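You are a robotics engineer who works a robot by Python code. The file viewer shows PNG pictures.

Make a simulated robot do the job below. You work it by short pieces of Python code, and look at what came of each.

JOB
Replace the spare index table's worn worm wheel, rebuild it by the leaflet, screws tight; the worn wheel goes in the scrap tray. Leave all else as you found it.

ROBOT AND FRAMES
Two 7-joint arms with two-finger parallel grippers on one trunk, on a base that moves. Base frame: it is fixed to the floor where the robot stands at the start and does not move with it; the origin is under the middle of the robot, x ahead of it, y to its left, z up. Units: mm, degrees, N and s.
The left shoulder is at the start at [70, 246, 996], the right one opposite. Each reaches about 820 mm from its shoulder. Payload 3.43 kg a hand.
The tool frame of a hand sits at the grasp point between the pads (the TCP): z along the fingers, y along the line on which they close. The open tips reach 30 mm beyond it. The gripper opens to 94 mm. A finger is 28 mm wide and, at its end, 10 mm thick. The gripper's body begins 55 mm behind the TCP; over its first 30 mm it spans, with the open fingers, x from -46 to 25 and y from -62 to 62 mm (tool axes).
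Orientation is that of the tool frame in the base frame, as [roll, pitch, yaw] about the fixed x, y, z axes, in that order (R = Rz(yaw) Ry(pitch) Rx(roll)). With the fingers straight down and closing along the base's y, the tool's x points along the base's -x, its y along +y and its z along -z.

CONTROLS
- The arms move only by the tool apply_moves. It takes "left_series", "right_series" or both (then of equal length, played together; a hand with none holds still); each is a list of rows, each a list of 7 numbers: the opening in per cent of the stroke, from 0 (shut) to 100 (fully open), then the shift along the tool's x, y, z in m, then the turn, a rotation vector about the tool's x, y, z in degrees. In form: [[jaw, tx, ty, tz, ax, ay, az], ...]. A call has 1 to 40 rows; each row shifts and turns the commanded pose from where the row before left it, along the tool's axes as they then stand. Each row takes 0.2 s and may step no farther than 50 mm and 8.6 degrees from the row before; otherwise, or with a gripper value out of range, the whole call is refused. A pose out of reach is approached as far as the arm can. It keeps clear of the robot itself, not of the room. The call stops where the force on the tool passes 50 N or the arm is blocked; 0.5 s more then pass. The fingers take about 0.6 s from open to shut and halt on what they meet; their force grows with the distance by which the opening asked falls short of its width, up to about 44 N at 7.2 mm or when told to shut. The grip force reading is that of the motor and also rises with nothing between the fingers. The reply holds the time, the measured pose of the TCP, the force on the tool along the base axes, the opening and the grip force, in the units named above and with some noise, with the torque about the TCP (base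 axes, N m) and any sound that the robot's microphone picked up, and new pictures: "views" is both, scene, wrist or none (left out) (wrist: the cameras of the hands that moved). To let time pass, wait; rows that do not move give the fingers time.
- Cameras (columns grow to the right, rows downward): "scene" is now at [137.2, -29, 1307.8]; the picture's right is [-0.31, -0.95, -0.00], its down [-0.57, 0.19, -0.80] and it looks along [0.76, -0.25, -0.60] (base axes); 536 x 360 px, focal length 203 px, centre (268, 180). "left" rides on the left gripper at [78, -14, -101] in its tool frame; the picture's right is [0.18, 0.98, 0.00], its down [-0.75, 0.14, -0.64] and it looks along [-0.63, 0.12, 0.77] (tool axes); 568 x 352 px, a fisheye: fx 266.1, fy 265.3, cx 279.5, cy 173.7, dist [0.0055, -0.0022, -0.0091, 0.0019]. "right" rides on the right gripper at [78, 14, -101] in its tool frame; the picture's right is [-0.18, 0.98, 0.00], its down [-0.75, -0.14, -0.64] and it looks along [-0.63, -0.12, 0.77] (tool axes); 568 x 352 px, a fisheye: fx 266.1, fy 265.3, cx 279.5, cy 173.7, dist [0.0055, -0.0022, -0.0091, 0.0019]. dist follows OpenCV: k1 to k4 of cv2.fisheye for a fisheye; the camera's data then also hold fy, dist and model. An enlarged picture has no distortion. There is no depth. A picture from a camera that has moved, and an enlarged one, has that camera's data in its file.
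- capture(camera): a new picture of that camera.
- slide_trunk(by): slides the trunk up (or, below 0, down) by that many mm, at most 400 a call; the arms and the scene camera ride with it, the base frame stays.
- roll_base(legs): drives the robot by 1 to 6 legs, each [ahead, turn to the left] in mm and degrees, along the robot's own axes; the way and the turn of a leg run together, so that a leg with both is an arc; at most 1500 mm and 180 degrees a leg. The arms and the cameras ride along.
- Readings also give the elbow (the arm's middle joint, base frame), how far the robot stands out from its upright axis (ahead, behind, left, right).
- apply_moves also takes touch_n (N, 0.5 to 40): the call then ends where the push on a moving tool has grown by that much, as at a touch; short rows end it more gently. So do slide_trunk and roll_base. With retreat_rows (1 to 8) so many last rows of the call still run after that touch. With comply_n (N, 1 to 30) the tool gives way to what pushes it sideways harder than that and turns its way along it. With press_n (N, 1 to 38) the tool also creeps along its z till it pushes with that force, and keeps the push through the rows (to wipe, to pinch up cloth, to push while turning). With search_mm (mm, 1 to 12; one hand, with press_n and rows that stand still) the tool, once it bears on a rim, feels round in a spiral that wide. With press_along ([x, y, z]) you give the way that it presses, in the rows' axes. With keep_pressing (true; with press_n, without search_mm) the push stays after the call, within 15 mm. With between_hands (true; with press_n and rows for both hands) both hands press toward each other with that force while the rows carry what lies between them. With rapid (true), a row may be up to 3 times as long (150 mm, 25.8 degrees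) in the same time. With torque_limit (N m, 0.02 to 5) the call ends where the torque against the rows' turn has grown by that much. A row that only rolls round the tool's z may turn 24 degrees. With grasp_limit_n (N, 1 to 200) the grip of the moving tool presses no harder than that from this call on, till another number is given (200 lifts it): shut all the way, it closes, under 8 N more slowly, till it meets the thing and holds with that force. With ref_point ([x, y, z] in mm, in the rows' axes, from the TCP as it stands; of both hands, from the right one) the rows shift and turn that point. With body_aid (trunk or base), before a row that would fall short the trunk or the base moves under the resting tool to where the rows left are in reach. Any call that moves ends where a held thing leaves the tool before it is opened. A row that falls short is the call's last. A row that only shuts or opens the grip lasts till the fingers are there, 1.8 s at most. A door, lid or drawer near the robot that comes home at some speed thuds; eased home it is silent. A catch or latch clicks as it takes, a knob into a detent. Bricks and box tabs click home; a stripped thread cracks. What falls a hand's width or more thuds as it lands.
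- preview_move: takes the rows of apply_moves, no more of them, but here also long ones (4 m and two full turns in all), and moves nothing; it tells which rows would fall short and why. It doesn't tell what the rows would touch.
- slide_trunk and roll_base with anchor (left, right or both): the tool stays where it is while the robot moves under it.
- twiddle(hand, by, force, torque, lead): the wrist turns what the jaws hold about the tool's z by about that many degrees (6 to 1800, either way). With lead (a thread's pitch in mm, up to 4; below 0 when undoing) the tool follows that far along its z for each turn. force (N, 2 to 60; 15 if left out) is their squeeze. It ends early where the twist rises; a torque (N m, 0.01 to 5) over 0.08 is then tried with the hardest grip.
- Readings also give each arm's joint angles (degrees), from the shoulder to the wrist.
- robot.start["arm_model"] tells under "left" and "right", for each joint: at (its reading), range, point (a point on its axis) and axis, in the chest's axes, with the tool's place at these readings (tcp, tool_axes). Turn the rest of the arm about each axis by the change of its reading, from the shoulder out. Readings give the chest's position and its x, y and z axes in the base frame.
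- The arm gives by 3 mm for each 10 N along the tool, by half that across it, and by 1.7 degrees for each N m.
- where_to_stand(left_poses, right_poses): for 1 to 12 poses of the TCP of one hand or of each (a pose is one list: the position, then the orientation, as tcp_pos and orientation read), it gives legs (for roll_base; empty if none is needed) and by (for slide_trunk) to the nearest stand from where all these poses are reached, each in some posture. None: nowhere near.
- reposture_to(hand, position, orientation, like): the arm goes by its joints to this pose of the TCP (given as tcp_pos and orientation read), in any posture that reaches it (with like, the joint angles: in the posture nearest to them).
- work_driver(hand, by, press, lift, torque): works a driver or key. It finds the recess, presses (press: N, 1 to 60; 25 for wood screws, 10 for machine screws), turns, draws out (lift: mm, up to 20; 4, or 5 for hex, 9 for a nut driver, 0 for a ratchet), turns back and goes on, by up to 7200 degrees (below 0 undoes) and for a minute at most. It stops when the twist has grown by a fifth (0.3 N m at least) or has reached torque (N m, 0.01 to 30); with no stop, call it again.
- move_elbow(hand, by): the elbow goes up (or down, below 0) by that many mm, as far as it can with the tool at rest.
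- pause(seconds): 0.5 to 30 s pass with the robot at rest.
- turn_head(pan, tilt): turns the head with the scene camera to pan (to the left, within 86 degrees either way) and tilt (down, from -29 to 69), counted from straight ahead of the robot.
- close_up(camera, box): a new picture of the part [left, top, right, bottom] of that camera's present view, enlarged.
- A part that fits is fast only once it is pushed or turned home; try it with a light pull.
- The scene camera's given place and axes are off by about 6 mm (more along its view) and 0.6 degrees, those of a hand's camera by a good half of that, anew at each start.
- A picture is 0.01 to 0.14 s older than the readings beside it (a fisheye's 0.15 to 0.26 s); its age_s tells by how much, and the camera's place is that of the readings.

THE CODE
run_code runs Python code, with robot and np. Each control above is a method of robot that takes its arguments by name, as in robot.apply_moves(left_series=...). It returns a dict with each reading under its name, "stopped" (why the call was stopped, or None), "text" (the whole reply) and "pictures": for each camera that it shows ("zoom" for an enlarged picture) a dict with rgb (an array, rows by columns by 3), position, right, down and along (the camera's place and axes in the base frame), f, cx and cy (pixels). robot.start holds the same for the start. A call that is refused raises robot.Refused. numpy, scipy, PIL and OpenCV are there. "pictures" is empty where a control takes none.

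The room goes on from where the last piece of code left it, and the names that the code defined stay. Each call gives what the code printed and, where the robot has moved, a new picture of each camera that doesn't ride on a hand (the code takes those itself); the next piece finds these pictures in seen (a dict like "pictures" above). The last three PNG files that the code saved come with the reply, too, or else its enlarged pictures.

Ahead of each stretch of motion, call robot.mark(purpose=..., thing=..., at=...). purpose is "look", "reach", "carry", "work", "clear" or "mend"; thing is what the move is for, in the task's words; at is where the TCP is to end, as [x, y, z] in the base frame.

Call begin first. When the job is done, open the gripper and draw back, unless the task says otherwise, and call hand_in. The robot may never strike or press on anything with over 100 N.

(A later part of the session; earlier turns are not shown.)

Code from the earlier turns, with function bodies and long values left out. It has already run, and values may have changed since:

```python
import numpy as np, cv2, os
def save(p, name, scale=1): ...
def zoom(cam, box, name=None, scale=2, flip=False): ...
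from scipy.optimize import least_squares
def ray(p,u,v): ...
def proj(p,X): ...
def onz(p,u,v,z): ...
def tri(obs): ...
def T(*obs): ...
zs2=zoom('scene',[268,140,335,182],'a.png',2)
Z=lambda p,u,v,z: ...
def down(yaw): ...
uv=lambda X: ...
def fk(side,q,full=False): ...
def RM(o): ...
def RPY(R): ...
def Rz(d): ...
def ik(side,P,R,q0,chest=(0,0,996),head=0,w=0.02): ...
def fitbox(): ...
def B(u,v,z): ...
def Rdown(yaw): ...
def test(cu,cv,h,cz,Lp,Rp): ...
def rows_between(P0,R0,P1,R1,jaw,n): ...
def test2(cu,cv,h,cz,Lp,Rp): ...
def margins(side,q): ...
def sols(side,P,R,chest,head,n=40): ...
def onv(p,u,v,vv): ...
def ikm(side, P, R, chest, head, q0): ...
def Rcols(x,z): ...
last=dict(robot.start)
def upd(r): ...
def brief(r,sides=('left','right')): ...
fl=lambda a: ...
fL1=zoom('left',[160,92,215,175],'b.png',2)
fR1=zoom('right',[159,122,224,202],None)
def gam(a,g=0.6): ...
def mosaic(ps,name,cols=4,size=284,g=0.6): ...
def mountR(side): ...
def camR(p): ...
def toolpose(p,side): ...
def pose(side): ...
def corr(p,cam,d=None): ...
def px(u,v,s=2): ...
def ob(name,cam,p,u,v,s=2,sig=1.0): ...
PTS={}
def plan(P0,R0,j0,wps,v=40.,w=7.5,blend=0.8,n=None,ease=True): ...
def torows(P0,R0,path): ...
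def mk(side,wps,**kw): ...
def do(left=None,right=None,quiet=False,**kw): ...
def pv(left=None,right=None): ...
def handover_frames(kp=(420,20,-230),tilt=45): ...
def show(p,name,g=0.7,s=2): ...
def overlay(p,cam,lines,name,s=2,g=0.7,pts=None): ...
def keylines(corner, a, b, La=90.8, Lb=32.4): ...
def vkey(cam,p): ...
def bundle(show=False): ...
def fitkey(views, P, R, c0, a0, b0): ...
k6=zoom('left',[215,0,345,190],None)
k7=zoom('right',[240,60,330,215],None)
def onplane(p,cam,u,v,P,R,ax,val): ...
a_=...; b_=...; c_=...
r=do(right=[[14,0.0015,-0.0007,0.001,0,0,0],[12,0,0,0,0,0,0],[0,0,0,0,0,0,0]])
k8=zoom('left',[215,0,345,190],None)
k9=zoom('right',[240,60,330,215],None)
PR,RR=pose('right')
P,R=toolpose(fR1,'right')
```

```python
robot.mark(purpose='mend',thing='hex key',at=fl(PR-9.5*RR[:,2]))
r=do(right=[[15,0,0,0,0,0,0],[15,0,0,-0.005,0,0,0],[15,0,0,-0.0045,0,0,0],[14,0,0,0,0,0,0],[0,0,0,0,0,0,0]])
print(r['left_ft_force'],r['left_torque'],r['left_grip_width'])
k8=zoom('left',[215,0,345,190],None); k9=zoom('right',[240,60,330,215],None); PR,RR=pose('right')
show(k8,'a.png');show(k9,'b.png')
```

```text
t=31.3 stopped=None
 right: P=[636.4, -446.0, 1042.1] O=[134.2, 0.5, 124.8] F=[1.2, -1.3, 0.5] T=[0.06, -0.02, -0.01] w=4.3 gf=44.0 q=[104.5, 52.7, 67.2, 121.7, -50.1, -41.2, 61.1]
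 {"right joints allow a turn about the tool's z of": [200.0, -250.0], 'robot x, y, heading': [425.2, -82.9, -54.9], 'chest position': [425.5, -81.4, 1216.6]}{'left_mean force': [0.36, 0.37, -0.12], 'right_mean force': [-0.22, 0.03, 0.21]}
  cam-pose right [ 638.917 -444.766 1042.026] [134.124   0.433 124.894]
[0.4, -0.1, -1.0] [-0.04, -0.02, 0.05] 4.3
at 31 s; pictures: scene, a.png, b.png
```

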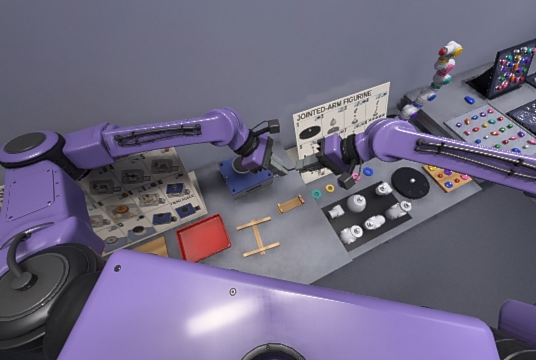

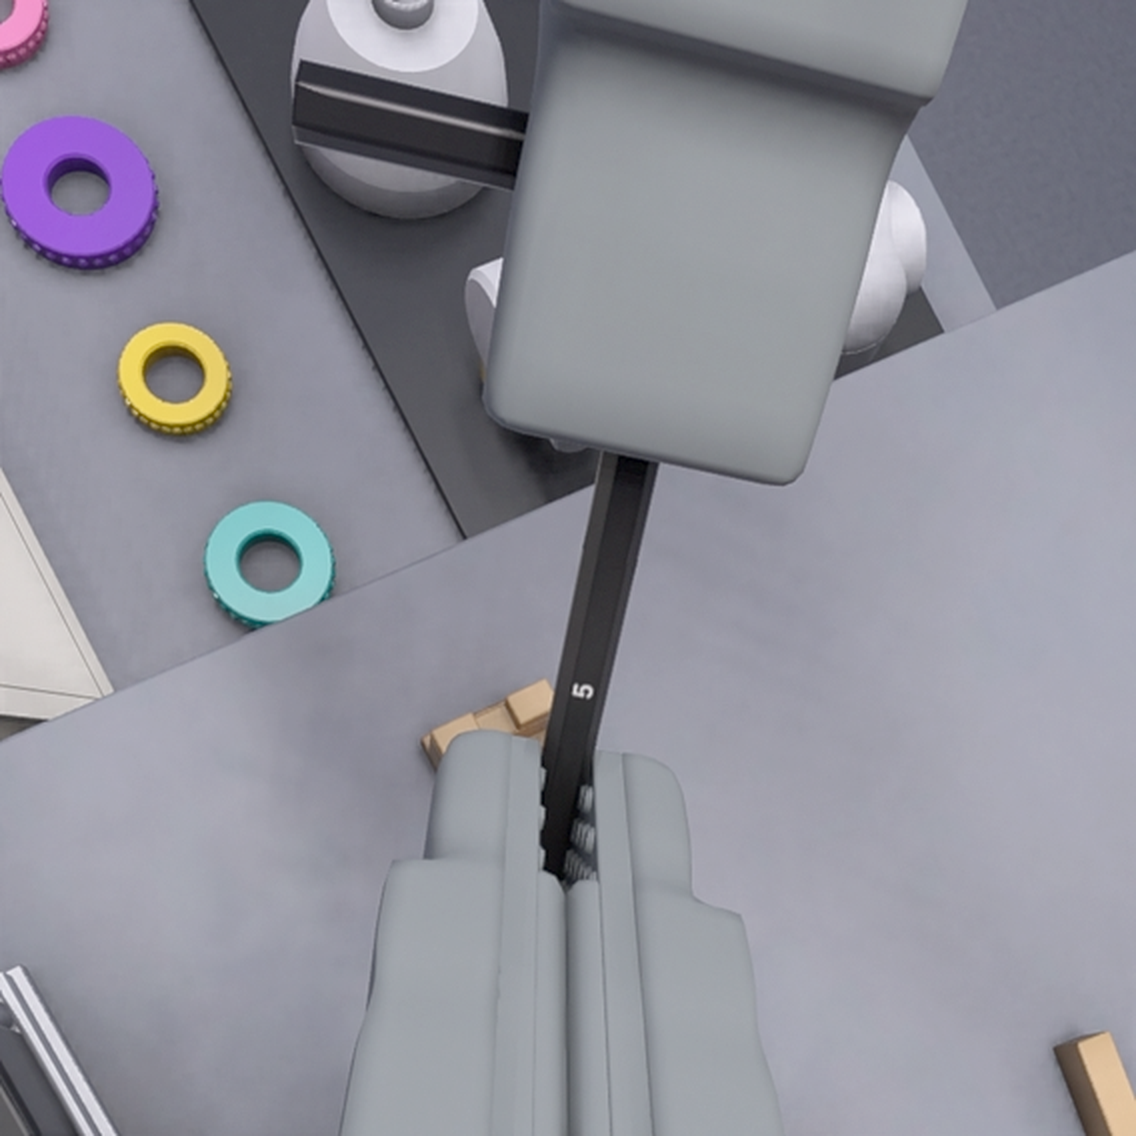

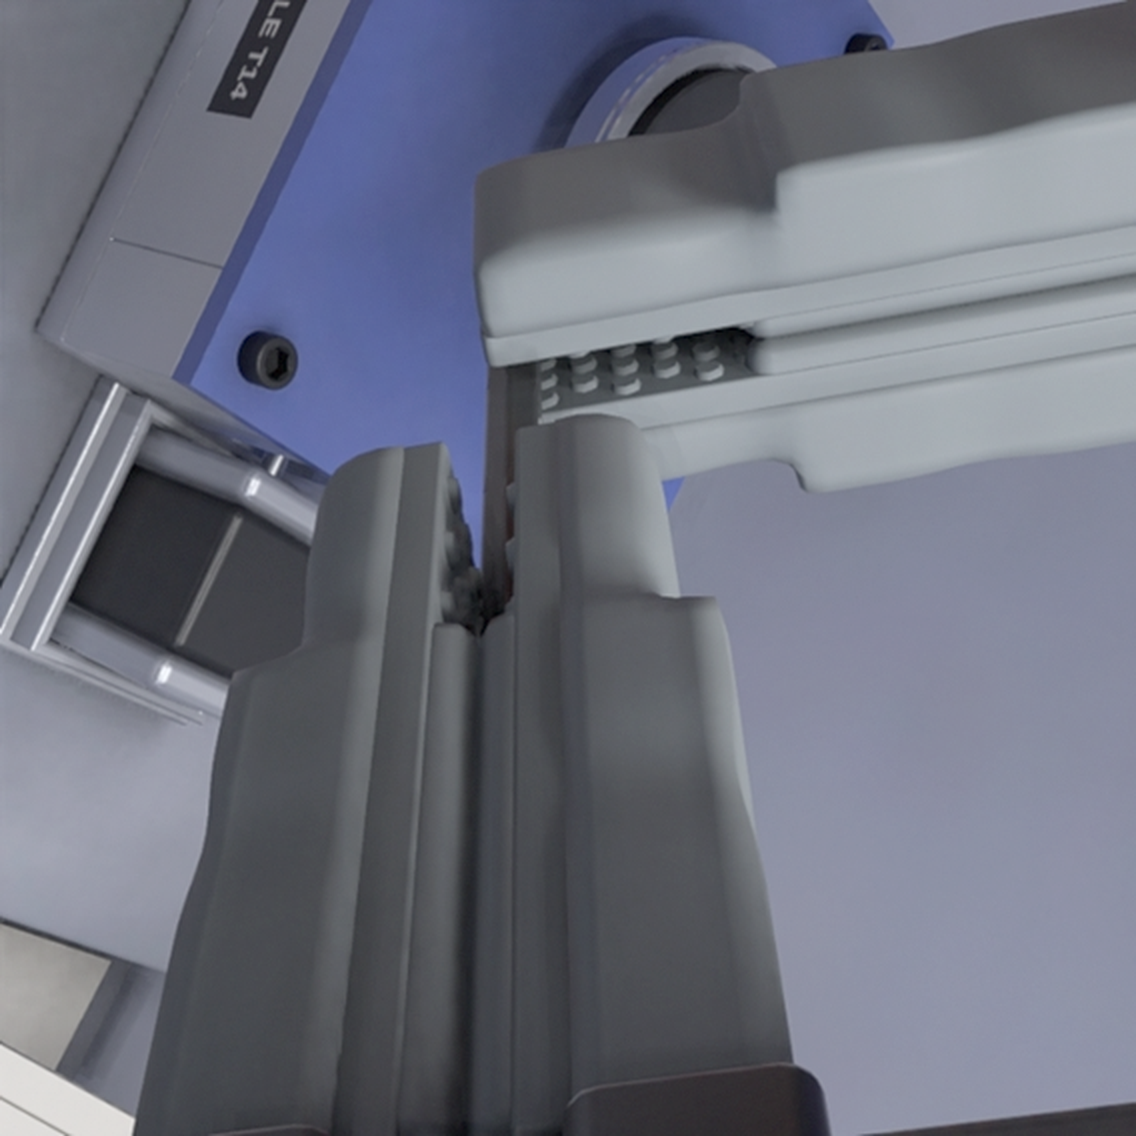

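```python
robot.mark(purpose='work',thing='hex key',at=fl(PR-4*RR[:,2]))
r=do(right=[[0,0,0,-0.002,0,0,0],[0,0,0,-0.002,0,0,0],[0,0,0,0,0,0,0],[0,0,0,0,0,0,0]])
print(RR.T@np.array(r['right_mean force']),RR.T@np.array(r['left_mean force']))
```

```text
t=32.2 stopped=None
 right: P=[636.6, -445.8, 1044.4] O=[134.2, 0.5, 124.7] F=[3.5, 0.9, -4.3] T=[-0.04, -0.01, -0.05] w=4.3 gf=43.8 q=[104.8, 53.0, 67.0, 121.9, -50.0, -41.3, 61.3]
 {"right joints allow a turn about the tool's z of": [200.0, -250.0], 'robot x, y, heading': [425.2, -82.8, -54.9], 'chest position': [425.4, -81.4, 1216.6]}{'left_mean force': [-2.88, -0.93, 2.75], 'right_mean force': [3.07, 1.44, -3.01]}
  cam-pose right [ 635.961 -444.362 1043.764] [134.183   0.507 124.798]
[-0.552  0.163  4.497] [ 0.864 -0.036 -3.997]
at 32 s; pictures: scene
```

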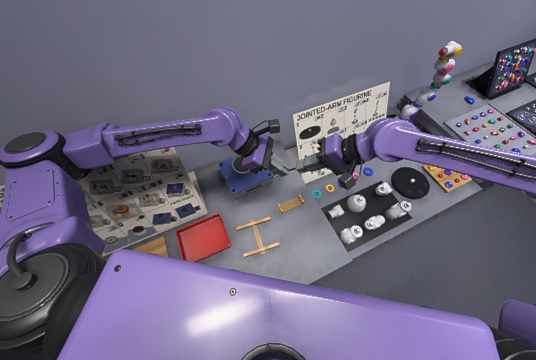

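```python
PL,RL=pose('left')
robot.mark(purpose='clear',thing='hex key',at=fl(PL-50*RL[:,2]))
r=do(left=[[30,0,0,0,0,0,0],[50,0,0,-0.008,0,0,0],[70,0,0,-0.02,0,0,0],[90,0,0,-0.02,0,0,0],[100,0,0,-0.008,0,0,0]])
print(r['right_ft_force'],r['right_grip_width'])
k8=zoom('left',[235,0,325,150],None); k9=zoom('right',[255,55,315,135],None); PR,RR=pose('right')
show(k8,'a.png');show(k9,'b.png')
```

```text
t=34.8 stopped=None
 left: P=[731.1, -379.9, 1046.4] O=[179.7, -45.1, -145.0] F=[0.0, -0.1, -0.2] T=[0.01, -0.01, 0.0] w=94.0 gf=0.0 q=[79.2, 62.0, 95.5, 122.4, -53.0, -60.4, 156.3]
 {"left joints allow a turn about the tool's z of": [340.0, -20.0], 'robot x, y, heading': [425.2, -82.9, -54.9], 'chest position': [425.5, -81.5, 1216.6]}
  cam-pose left [ 731.006 -380.562 1047.015] [ 179.705  -45.116 -145.006]
[0.4, -0.2, -0.4] 4.3
at 35 s; pictures: scene, a.png, b.png
```

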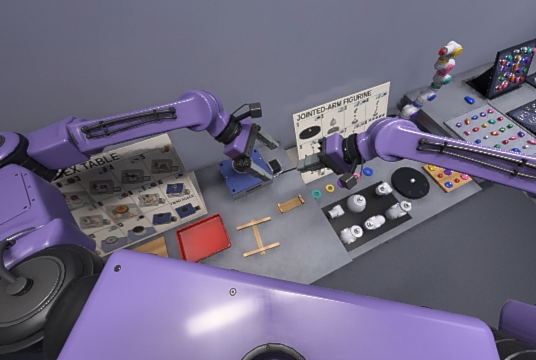

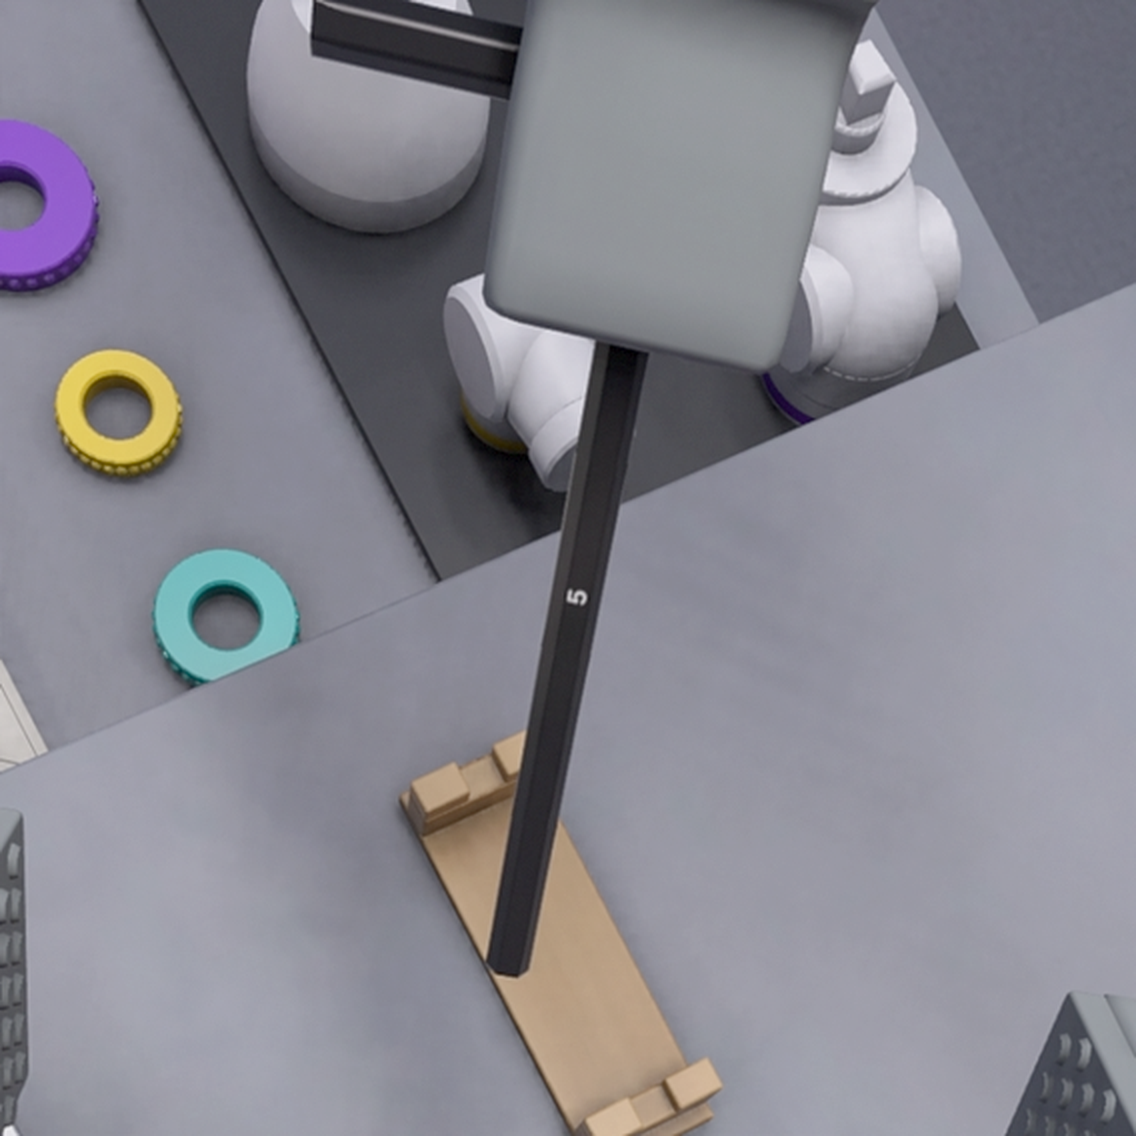

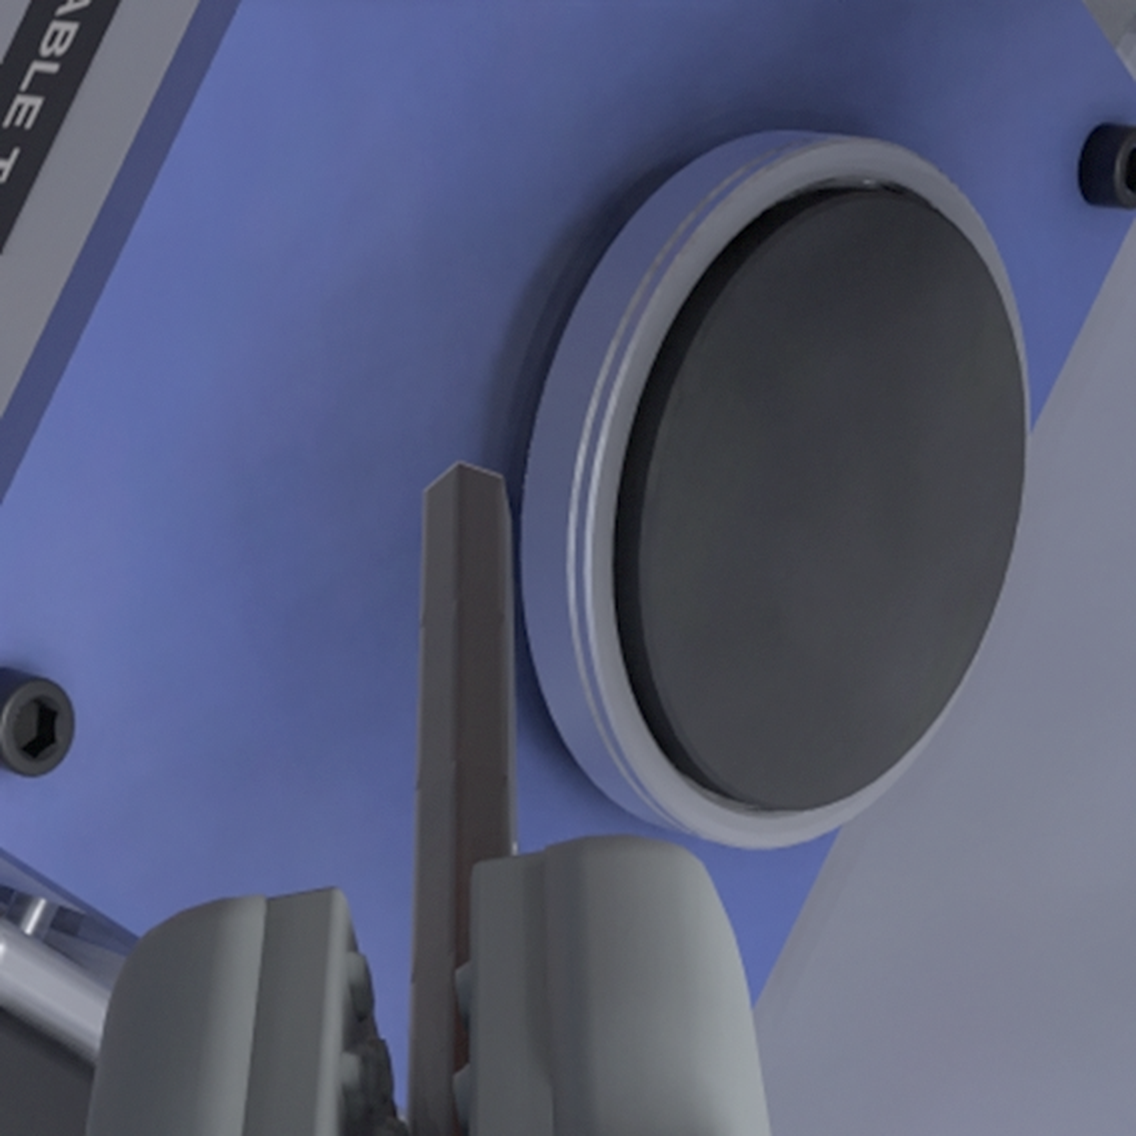

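```python
for nm,(u,v),y in [('left edge',(520,40),7),('left edge',(484,280),7),('right edge',(838,110),9),('right edge',(782,345),9),('key',(622,352),0),('key',(574,600),0),('ltip',(508,966),0),('stip',(316,20),0),('tip edge',(625,345),5)]:
    print(nm,onplane(k8,'left',u,v,PR,RR,1,y))
for z in (98,100,102): print('tip corner',onplane(k9,'right',461,462,PR,RR,2,z),onplane(k9,'right',424,490,PR,RR,2,z),onplane(k9,'right',503,478,PR,RR,2,z))
def fitcirc(obs,x0,fix={}):
    # obs: [(pic,cam,[(u,v)...])]; horizontal circle cx,cy,z,r
    keys=['x','y','z','r']; free=[i for i,k in enumerate(keys) if k not in fix]; x0=np.array(x0,float)
    for i,k in enumerate(keys):
        if k in fix: x0[i]=fix[k]
    def f(y):
        x=x0.copy(); x[free]=y
        return np.array([np.linalg.norm(onz(corr(p,cam),*px(u,v),x[2])[:2]-x[:2])-x[3] for p,cam,pts in obs for u,v in pts])
    s=least_squares(f,x0[free]); x=x0.copy(); x[free]=s.x; return x,np.abs(s.fun).max().round(2)
padR=[(640,540),(660,370),(720,260),(800,203),(880,192),(950,225),(1005,320),(1025,450),(1000,610),(940,720),(860,790),(790,810),(700,768),(655,670)]
padS=[(298,205),(340,160),(410,147),(490,162),(546,212),(510,255),(432,270),(340,252)]
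x,e=fitcirc([(k9,'right',padR),(zs2,'scene',padS)],[848,-384,875,32]); print(x,e,uv(x[:3]))
for z in (872,874,876,878): print(fitcirc([(k9,'right',padR)],[848,-384,875,32],{'z':z}))
rimR=[(586,540),(603,400),(670,262),(760,170),(850,138),(930,160),(600,690),(670,800),(760,848),(830,830)]
for z in (870,872,874,876): print(fitcirc([(k9,'right',rimR)],[848,-384,875,36],{'z':z}))
lowR=[(521,540),(535,400),(600,260),(690,162),(545,690),(600,780)]
for z in (860,862,864,866): print(fitcirc([(k9,'right',lowR)],[848,-384,875,36],{'z':z,'r':36}))
```

```text
left edge [-14.873   7.      8.658]
left edge [-15.061   7.     26.99 ]
right edge [13.409  9.     8.129]
right edge [13.521  9.    26.658]
key [-0.538  0.    31.524]
key [-0.617  0.    55.824]
ltip [ -0.165   0.    100.902]
stip [-32.994   0.     10.986]
tip edge [-0.786  5.    30.078]
tip corner [ 5.328  0.409 98.   ] [ 4.059 -2.116 98.   ] [ 3.899  2.713 98.   ]
tip corner [  4.574   0.253 100.   ] [  3.293  -2.297 100.   ] [  3.131   2.58  100.   ]
tip corner [  3.821   0.097 102.   ] [  2.526  -2.478 102.   ] [  2.363   2.447 102.   ]
[ 856.493 -384.566  875.393   34.36 ] 4.66 [936.369 -68.436 875.393]
(array([ 862.996, -383.233,  872.   ,   34.897]), np.float64(1.84))
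(array([ 860.48 , -383.477,  874.   ,   34.626]), np.float64(1.83))
(array([ 857.964, -383.721,  876.   ,   34.355]), np.float64(1.82))
(array([ 855.448, -383.965,  878.   ,   34.084]), np.float64(1.8))
(array([ 861.523, -383.378,  870.   ,   39.257]), np.float64(0.99))
(array([ 859.038, -383.619,  872.   ,   38.955]), np.float64(0.98))
(array([ 856.552, -383.86 ,  874.   ,   38.652]), np.float64(0.97))
(array([ 854.067, -384.101,  876.   ,   38.35 ]), np.float64(0.97))
(array([ 857.745, -383.745,  860.   ,   36.   ]), np.float64(1.09))
(array([ 855.706, -383.918,  862.   ,   36.   ]), np.float64(0.96))
(array([ 853.667, -384.092,  864.   ,   36.   ]), np.float64(0.83))
(array([ 851.628, -384.266,  866.   ,   36.   ]), np.float64(0.7))
at 35 s; pictures: none, as the robot has not moved
```

```python
TIP=np.array([1.0,0.15,100.8])
Pp=np.array([855.,-384,990]); Rp_=Rdown(-20)
robot.mark(purpose='reach',thing='platter',at=fl(Pp))
r=upd(robot.roll_base(legs=[[0,30]])); brief(r)
ch=np.array(last['chest position']); H=last['robot x, y, heading'][2]; RH=Rz(H)
PRw=ch+RH@np.array([390,-340,0]); PRw[2]=1040; RRw=Rdown(-10)
rr_=mk('right',[(PRw,RRw,0)])
P0,R0=pose('left')
rl_=mk('left',[(Pp,Rp_,100)]); 
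pv(rl_,rr_)
```

```text
t=36.8 stopped=None
 left: P=[838.6, -186.2, 1046.6] O=[179.6, -44.9, -114.3] F=[0.8, -0.2, 0.4] T=[0.04, 0.02, 0.04] w=94.0 gf=0.1 q=[79.3, 62.1, 95.2, 122.6, -53.5, -60.2, 157.0]
 right: P=[790.4, -293.5, 1045.3] O=[134.2, 0.6, 154.9] F=[0.1, -0.5, 0.1] T=[0.02, -0.01, -0.02] w=4.3 gf=44.2 q=[105.0, 53.3, 67.1, 122.0, -49.5, -41.7, 61.0]
 {'robot x, y, heading': [421.9, -83.3, -24.8], 'chest position': [426.2, -82.7, 1216.1]}
preview 15 rows: every row is in reach
at 37 s; pictures: scene
```

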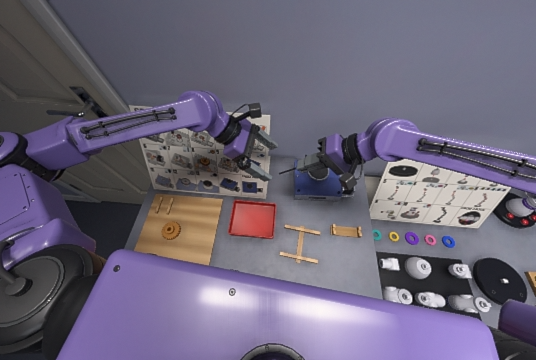

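```python
r=do(rl_,rr_); print(r['left_elbow'],r['right_elbow'])
pl=robot.capture(camera='left')['pictures']['left']; save(pl,'a.png',2)
def zoomat(cam,X,half,name=None,g=0.8):
    p=robot.capture(camera=cam)['pictures'][cam]; c=proj(corr(p,cam),X); h=half*p['f']/np.linalg.norm(np.array(X)-p['position'])
    H_,W_=p['rgb'].shape[:2]; box=[max(0,c[0]-h),max(0,c[1]-h),min(W_,c[0]+h),min(H_,c[1]+h)]
    z=zoom(cam,box)
    if name: show(z,name,g)
    return z
u2=zoomat('left',[836,-381,860],110,'b.png')
```

```text
t=40.3 stopped=None
 left: P=[855.2, -383.8, 990.9] O=[179.9, 0.0, 160.0] F=[-0.3, -0.4, 0.2] T=[0.03, 0.01, -0.03] w=94.0 gf=0.0 q=[86.6, -3.4, 87.8, 63.1, -59.1, -105.2, 104.6]
 right: P=[636.1, -555.9, 1041.5] O=[-179.8, 0.0, 170.0] F=[-0.3, -0.6, -0.3] T=[-0.01, 0.02, 0.02] w=4.3 gf=43.9 q=[126.4, 86.3, 55.0, 127.1, -52.6, -109.2, 60.4]
 {"left joints allow a turn about the tool's z of": [280.0, -90.0], "right joints allow a turn about the tool's z of": [110.0, -230.0], 'robot x, y, heading': [421.9, -83.3, -24.9], 'chest position': [425.4, -82.1, 1219.9]}
  cam-pose left [ 854.911 -383.888  992.177] [179.785   0.09  159.965]
  cam-pose right [ 635.284 -555.351 1040.26 ] [-179.759   -0.075  169.937]
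[833.3, -50.8, 1201.8] [308.3, -612.9, 1231.3]
at 40 s; pictures: scene, a.png, b.png
```

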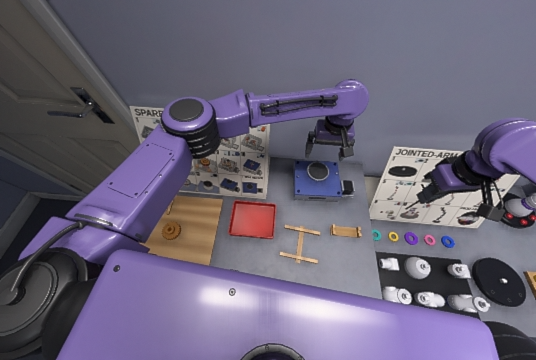

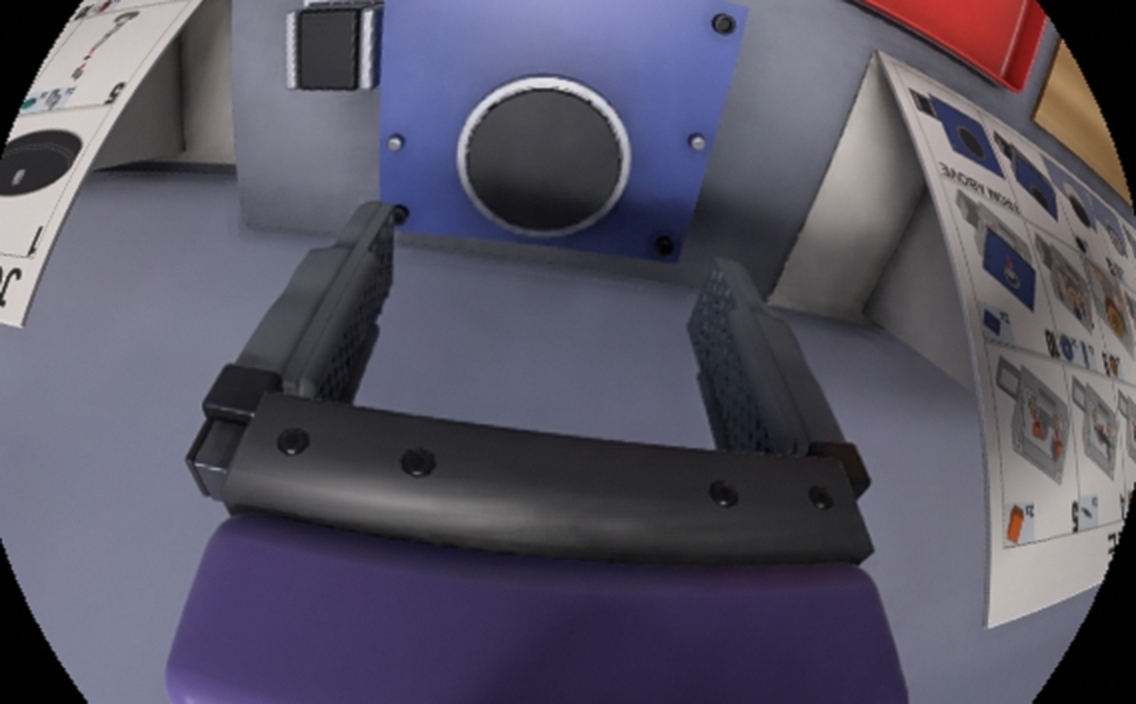

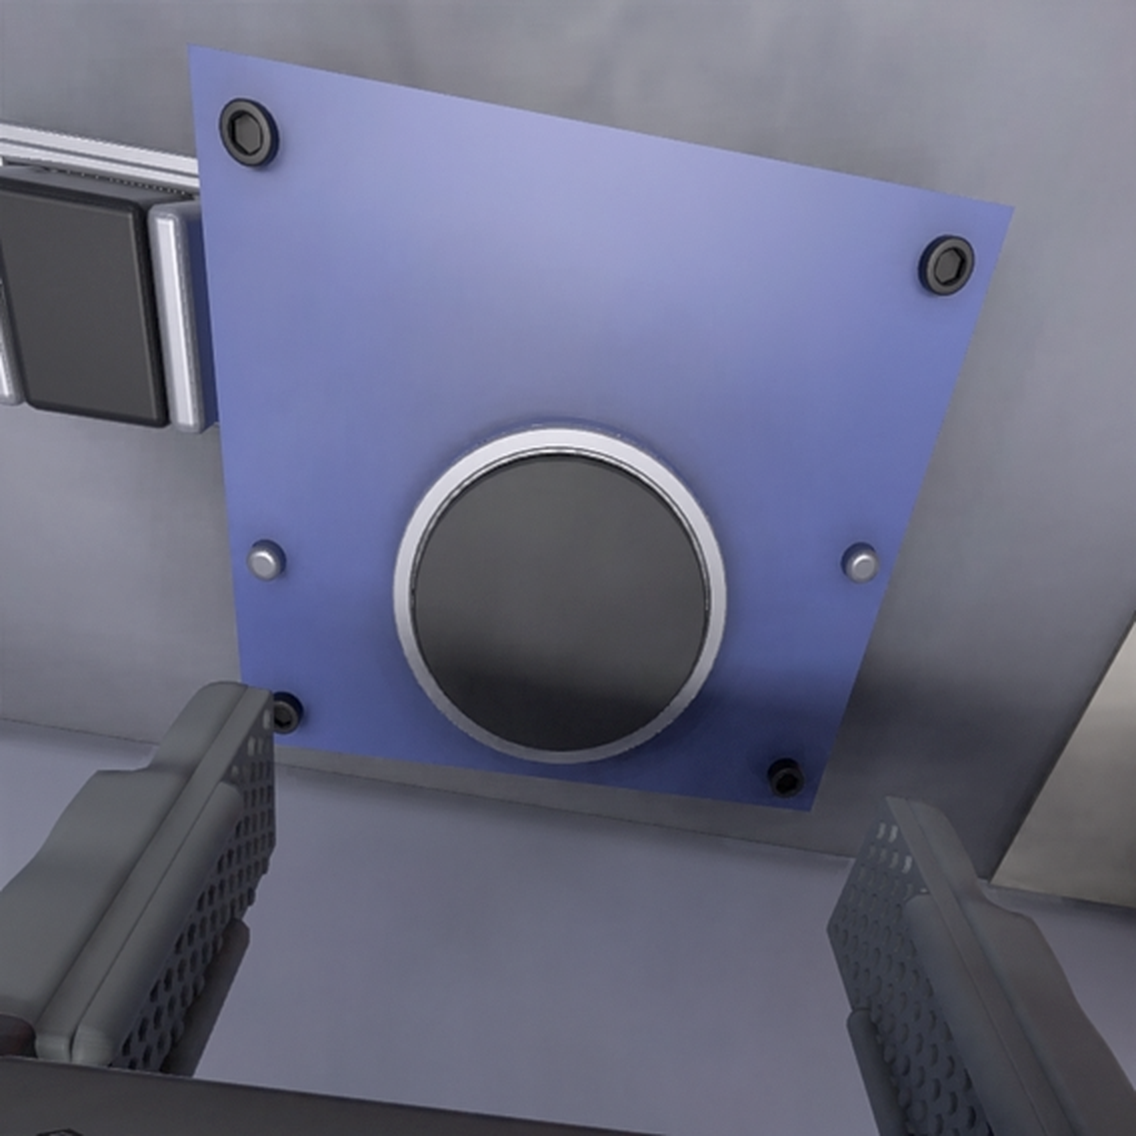

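```python
from scipy.ndimage import map_coordinates, gaussian_filter
def circ(c,r,n=90,a0=0,a1=360):
    t=np.radians(np.linspace(a0,a1,n)); return np.stack([c[0]+r*np.cos(t),c[1]+r*np.sin(t),np.full(n,c[2])],1)
def edgefit(p,cam,c,r,win=1.5,arcs=((0,360),),fixr=False,sign=0,it=3,chan=None):
    pc=corr(p,cam); g=gaussian_filter(p['rgb'].astype(float).mean(2) if chan is None else chan,0.8); c=np.array(c,float)
    for k in range(it):
        pts=[]
        for a0,a1 in arcs:
            for t in np.radians(np.arange(a0,a1,3.)):
                rs=r+np.linspace(-win,win,41); X=np.stack([c[0]+rs*np.cos(t),c[1]+rs*np.sin(t),np.full(41,c[2])],1)
                q=proj(pc,X)
                if q.min()<1 or q[:,0].max()>g.shape[1]-2 or q[:,1].max()>g.shape[0]-2: continue
                d=np.gradient(map_coordinates(g,[q[:,1],q[:,0]],order=3,prefilter=False)); d=np.abs(d) if sign==0 else sign*d
                i=int(np.argmax(d))
                if 0<i<40: pts.append(X[i,:2])
        pts=np.array(pts)
        s=least_squares(lambda x:np.linalg.norm(pts-x[:2],axis=1)-(r if fixr else x[2]),[c[0],c[1],r],loss='cauchy',f_scale=0.1)
        c[:2]=s.x[:2]; r=r if fixr else s.x[2]; win*=0.7
    return c,r,float(np.median(np.abs(s.fun))),len(pts)
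ob('FR','left',u2,247,133);ob('FL','left',u2,948,266);ob('BL','left',u2,787,781);ob('BR','left',u2,284,716)
u3=zoomat('scene',[836,-381,860],110,'a.png')
u2c=corr(u2,'left')
for n,(u,v) in dict(FR=(247,133),FL=(948,266),BL=(787,781),BR=(284,716),dR=(265,564),dL=(862,565)).items(): X=onz(u2c,*px(u,v),858.7); print(n,X,uv(X))
print('back edge',[uv(onz(u2c,*px(u,v),800)) for u,v in [(10,720),(850,859),(990,880)]])
c0=onz(u2c,*px(560,602),877); print(c0)
print('pad',edgefit(u2,'left',c0,33.5,sign=1)); print('rim',edgefit(u2,'left',[c0[0],c0[1],874],38,sign=-1))
```

```text
FR [ 760.516 -429.818  858.7  ] [ 861.658 -143.785  858.7  ]
FL [ 802.59  -298.984  858.7  ] [856.446  -6.451 858.7  ]
BL [ 914.628 -334.738  858.7  ] [973.956  -1.729 858.7  ]
BR [ 872.928 -465.347  858.7  ] [ 979.442 -138.724  858.7  ]
dR [ 835.129 -455.709  858.7  ] [ 940.626 -142.596  858.7  ]
dL [ 858.891 -315.087  858.7  ] [914.86   -2.327 858.7  ]
back edge [array([1028.3  , -241.092,  800.   ]), array([1030.548,   51.091,  800.   ]), array([1030.051,  106.226,  800.   ])]
[ 849.273 -386.566  877.   ]
pad (array([ 850.544, -386.441,  877.   ]), np.float64(33.154842516275714), 0.17017127703704205, 74)
rim (array([ 847.797, -386.106,  874.   ]), np.float64(38.23555224209842), 0.2764349063826046, 53)
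at 40 s; pictures: a.png
```

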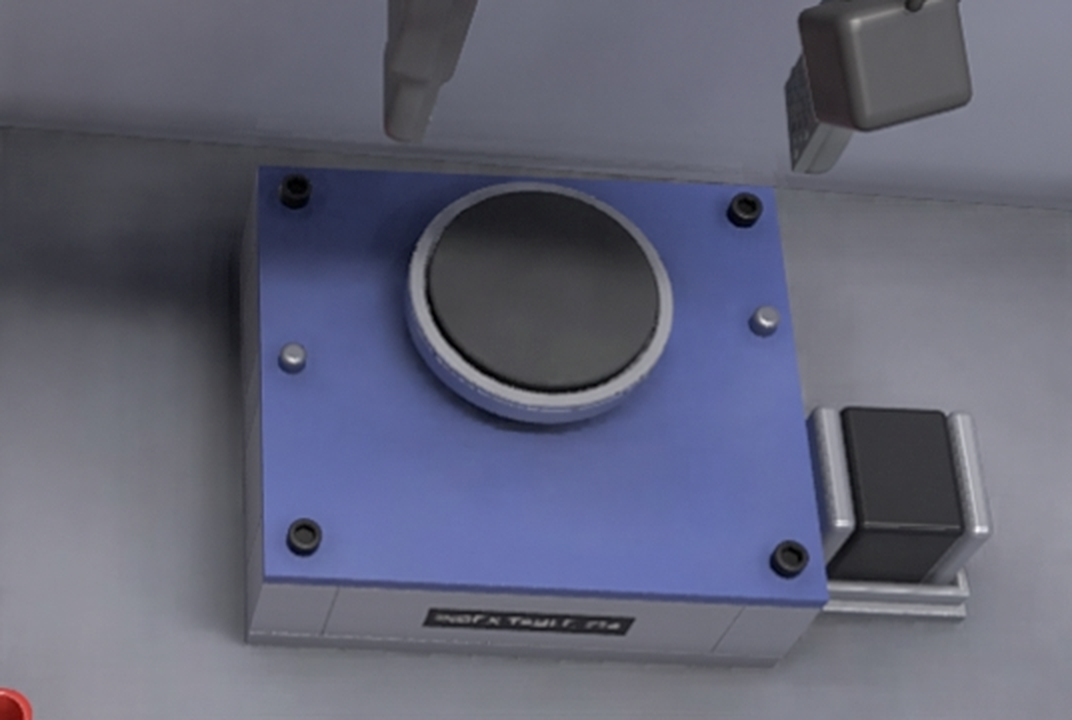

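```python
for n,(u,v) in dict(FL=(304,534),FR=(790,556),BL=(296,186),BR=(745,206)).items(): ob(n,'scene',u3,u,v)
bundle()
for z in (878,881,884):
    a1=edgefit(u2,'left',onz(corr(u2,'left'),*px(560,603),z),33,win=0.8,sign=1); a2=fitcirc([(k9,'right',padR)],[848,-384,875,32],{'z':z}); a3=fitcirc([(u3,'scene',[(430,285),(460,218),(540,190),(620,222),(659,295),(630,360),(550,388),(470,355)])],[848,-384,875,32],{'z':z})
    print(z,a1,a2,a3)
cp=np.array([848.3,-385.3,0])
overlay(k9,'right',[circ(cp+[0,0,z],r_) for z,r_ in [(882,33),(879,38),(868,38)]],'a.png')
overlay(zs2,'scene',[circ(cp+[0,0,z],r_) for z,r_ in [(882,33),(879,38),(868,38)]],'b.png')
overlay(u2,'left',[circ(cp+[0,0,z],r_) for z,r_ in [(882,33),(879,38)]],'c.png')
```

```text
cost 23.859490148378782 83 geom [ 13.656  47.798  29.982  24.625 -63.942  39.313  21.613]
left [ 1.456 -0.091 -5.999  0.013  0.218  0.14 ] +- [0.21  0.346 0.861 0.112 0.075 0.049]
right [ 1.091 -1.613 -4.016 -0.151  0.092  0.068] +- [0.242 0.345 0.855 0.11  0.087 0.056]
scene [-2.97  -1.858  4.945  0.309  0.192  0.044] +- [2.413 2.382 1.97  0.185 0.184 0.161]
{'BL': array([ 915.006, -334.074,  858.075]), 'BR': array([ 872.898, -465.348,  858.289]), 'FL': array([ 802.328, -298.128,  858.157]), 'FR': array([ 760.257, -429.332,  858.58 ]), 'cr1': array([ 607.573, -457.755,  801.154]), 'cr2': array([ 641.887, -364.848,  800.828]), 'k5': array([ 515.924, -378.644,  805.013]), 'klong': array([ 478.151, -406.884,  802.514]), 'kshort': array([ 532.023, -325.363,  802.222])}
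878 (array([ 850.033, -386.327,  878.   ]), np.float64(32.903167308037254), 0.11980927823028509, 58) (array([ 855.377, -384.043,  878.   ,   34.086]), np.float64(1.79)) (array([ 850.877, -385.735,  878.   ,   33.224]), np.float64(0.72))
881 (array([ 848.64 , -386.095,  881.   ]), np.float64(32.676782584476975), 0.18174926352077847, 41) (array([ 851.605, -384.407,  881.   ,   33.68 ]), np.float64(1.77)) (array([ 849.361, -384.428,  881.   ,   33.062]), np.float64(0.71))
884 (array([ 846.902, -385.702,  884.   ]), np.float64(32.9049392139168), 0.09318633262858711, 52) (array([ 847.833, -384.771,  884.   ,   33.273]), np.float64(1.75)) (array([ 847.845, -383.121,  884.   ,   32.9  ]), np.float64(0.71))
at 40 s; pictures: a.png, b.png, c.png
```

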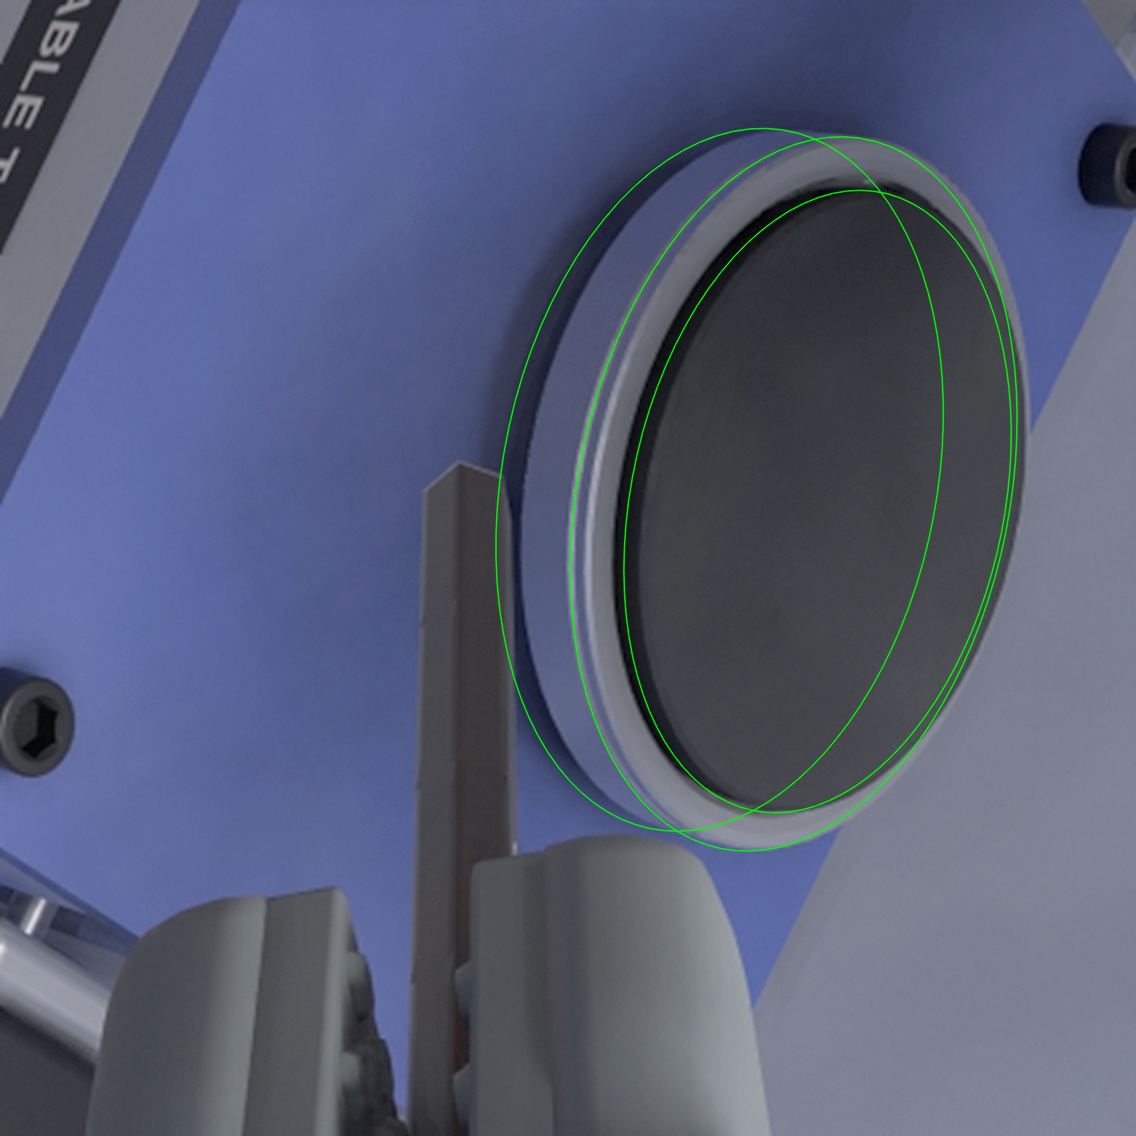

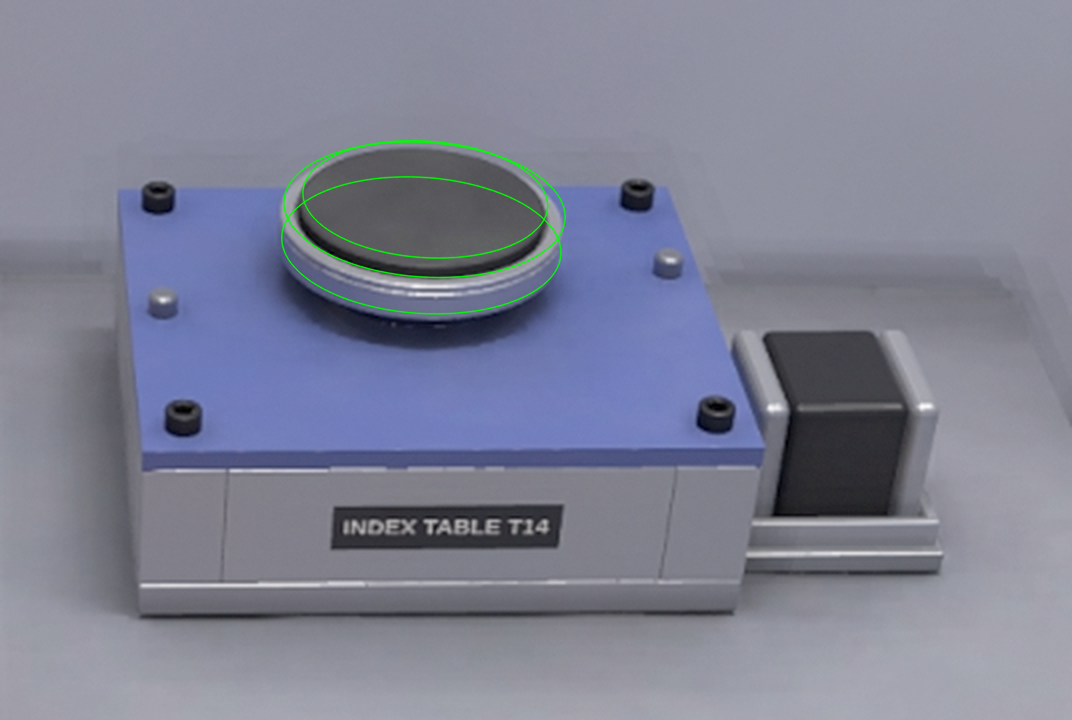

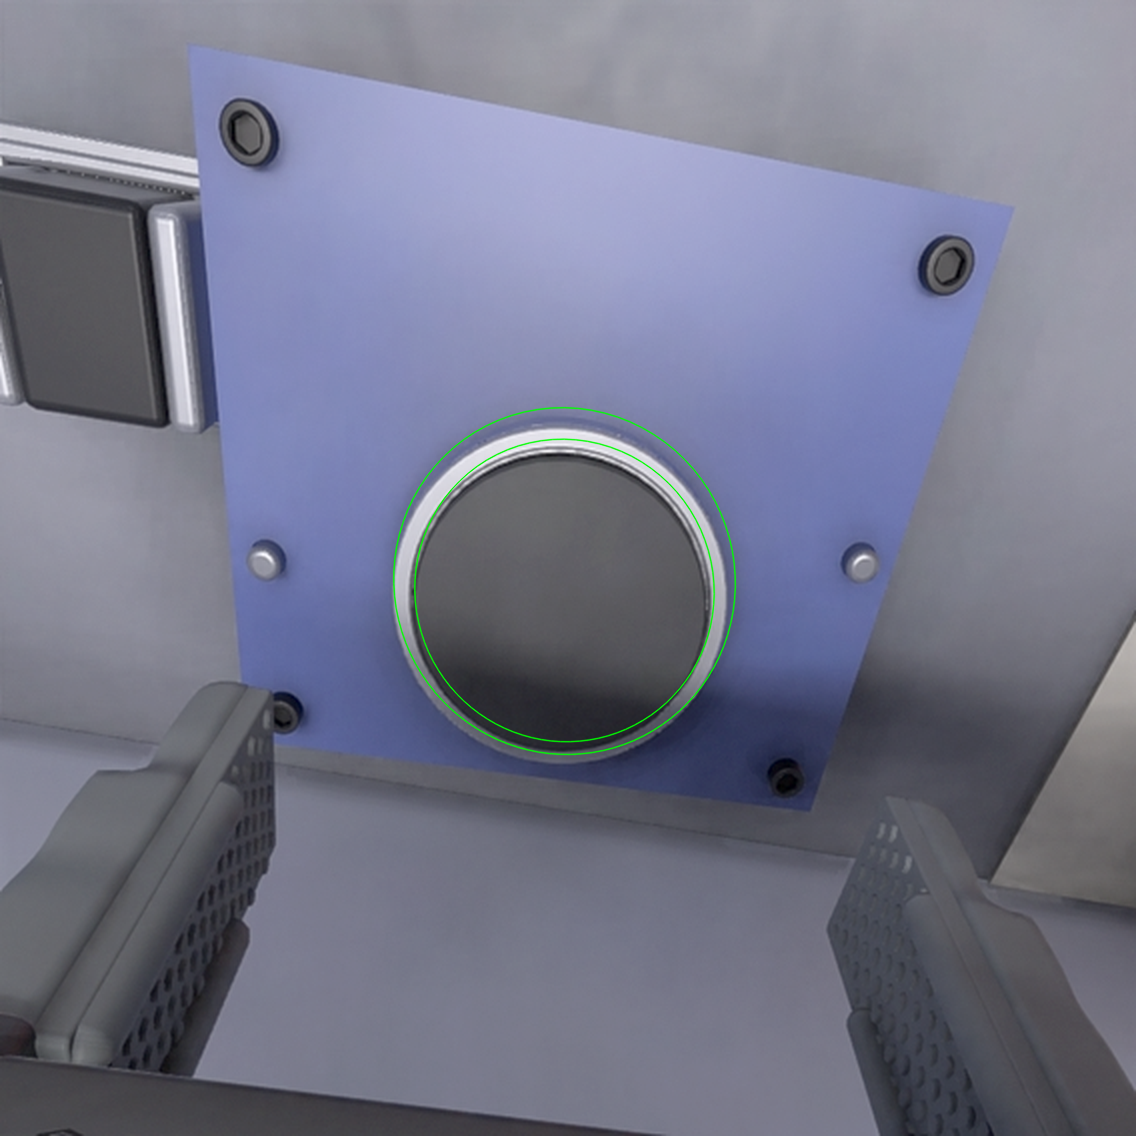

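```python
padL=[(415,600),(455,497),(560,455),(665,503),(706,605),(665,707),(560,750),(455,705)]
padS2=[(430,285),(460,218),(540,190),(620,222),(659,295),(630,360),(550,388),(470,355)]
x,e=fitcirc([(u2,'left',padL),(zs2,'scene',padS),(u3,'scene',padS2),(k9,'right',padR)],[850,-385,880,33]); print(x,e)
for z in (877,880,883): print(fitcirc([(u2,'left',padL)],[850,-385,880,33],{'z':z}),fitcirc([(zs2,'scene',padS)],[850,-385,880,33],{'z':z}))
ctr=(PTS['BL']+PTS['BR']+PTS['FL']+PTS['FR'])/4; ax=(PTS['BL']+PTS['BR']-PTS['FL']-PTS['FR']); ax[2]=0; ax/=np.linalg.norm(ax); print(ctr,np.degrees(np.arctan2(ax[1],ax[0])),(x[:3]-ctr)@ax,np.cross(ax,x[:3]-ctr)[2])
```

```text
[ 852.005 -385.18   878.586   33.654] 4.3
(array([ 852.608, -387.119,  877.   ,   33.347]), np.float64(0.42)) (array([ 851.762, -386.287,  877.   ,   34.091]), np.float64(0.82))
(array([ 851.528, -386.874,  880.   ,   32.893]), np.float64(0.42)) (array([ 846.809, -383.781,  880.   ,   33.853]), np.float64(0.82))
(array([ 850.447, -386.628,  883.   ,   32.44 ]), np.float64(0.41)) (array([ 841.855, -381.276,  883.   ,   33.614]), np.float64(0.81))
[ 837.622 -381.72   858.275] -17.712478360085186 14.753024216756614 1.0802497609912223
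at 40 s; pictures: none, as the robot has not moved
```

```python
Cp=np.array([852,-386.5,0.]); Ru=Rdown(-17.7)
robot.mark(purpose='reach',thing='platter',at=fl(Cp+[0,0,895]))
rows=mk('left',[(Cp+[0,0,925],Ru,100),(Cp+[0,0,895],Ru,100,18)])
if pv(left=rows): r=do(left=rows)
P,R=pose('left')
u4=zoomat('left',Cp+[0,0,872],52)
overlay(u4,'left',[circ(Cp+[0,0,z],r_) for z,r_ in [(878,33.2),(875,38),(865,38)]],'a.png')
```

```text
preview 5 rows: every row is in reach
t=41.8 stopped=None
 left: P=[851.5, -387.0, 893.3] O=[180.0, -0.2, 162.4] F=[-0.2, -0.3, 0.5] T=[0.01, -0.01, -0.02] w=94.0 gf=0.0 q=[77.3, -6.6, 83.4, 56.2, -69.2, -94.4, 99.7]
 {"left joints allow a turn about the tool's z of": [270.0, -90.0], 'robot x, y, heading': [421.9, -83.3, -24.9], 'chest position': [425.7, -82.0, 1218.3]}
  cam-pose left [ 850.642 -385.85   892.313] [179.99   -0.288 162.435]
at 42 s; pictures: scene, a.png
```

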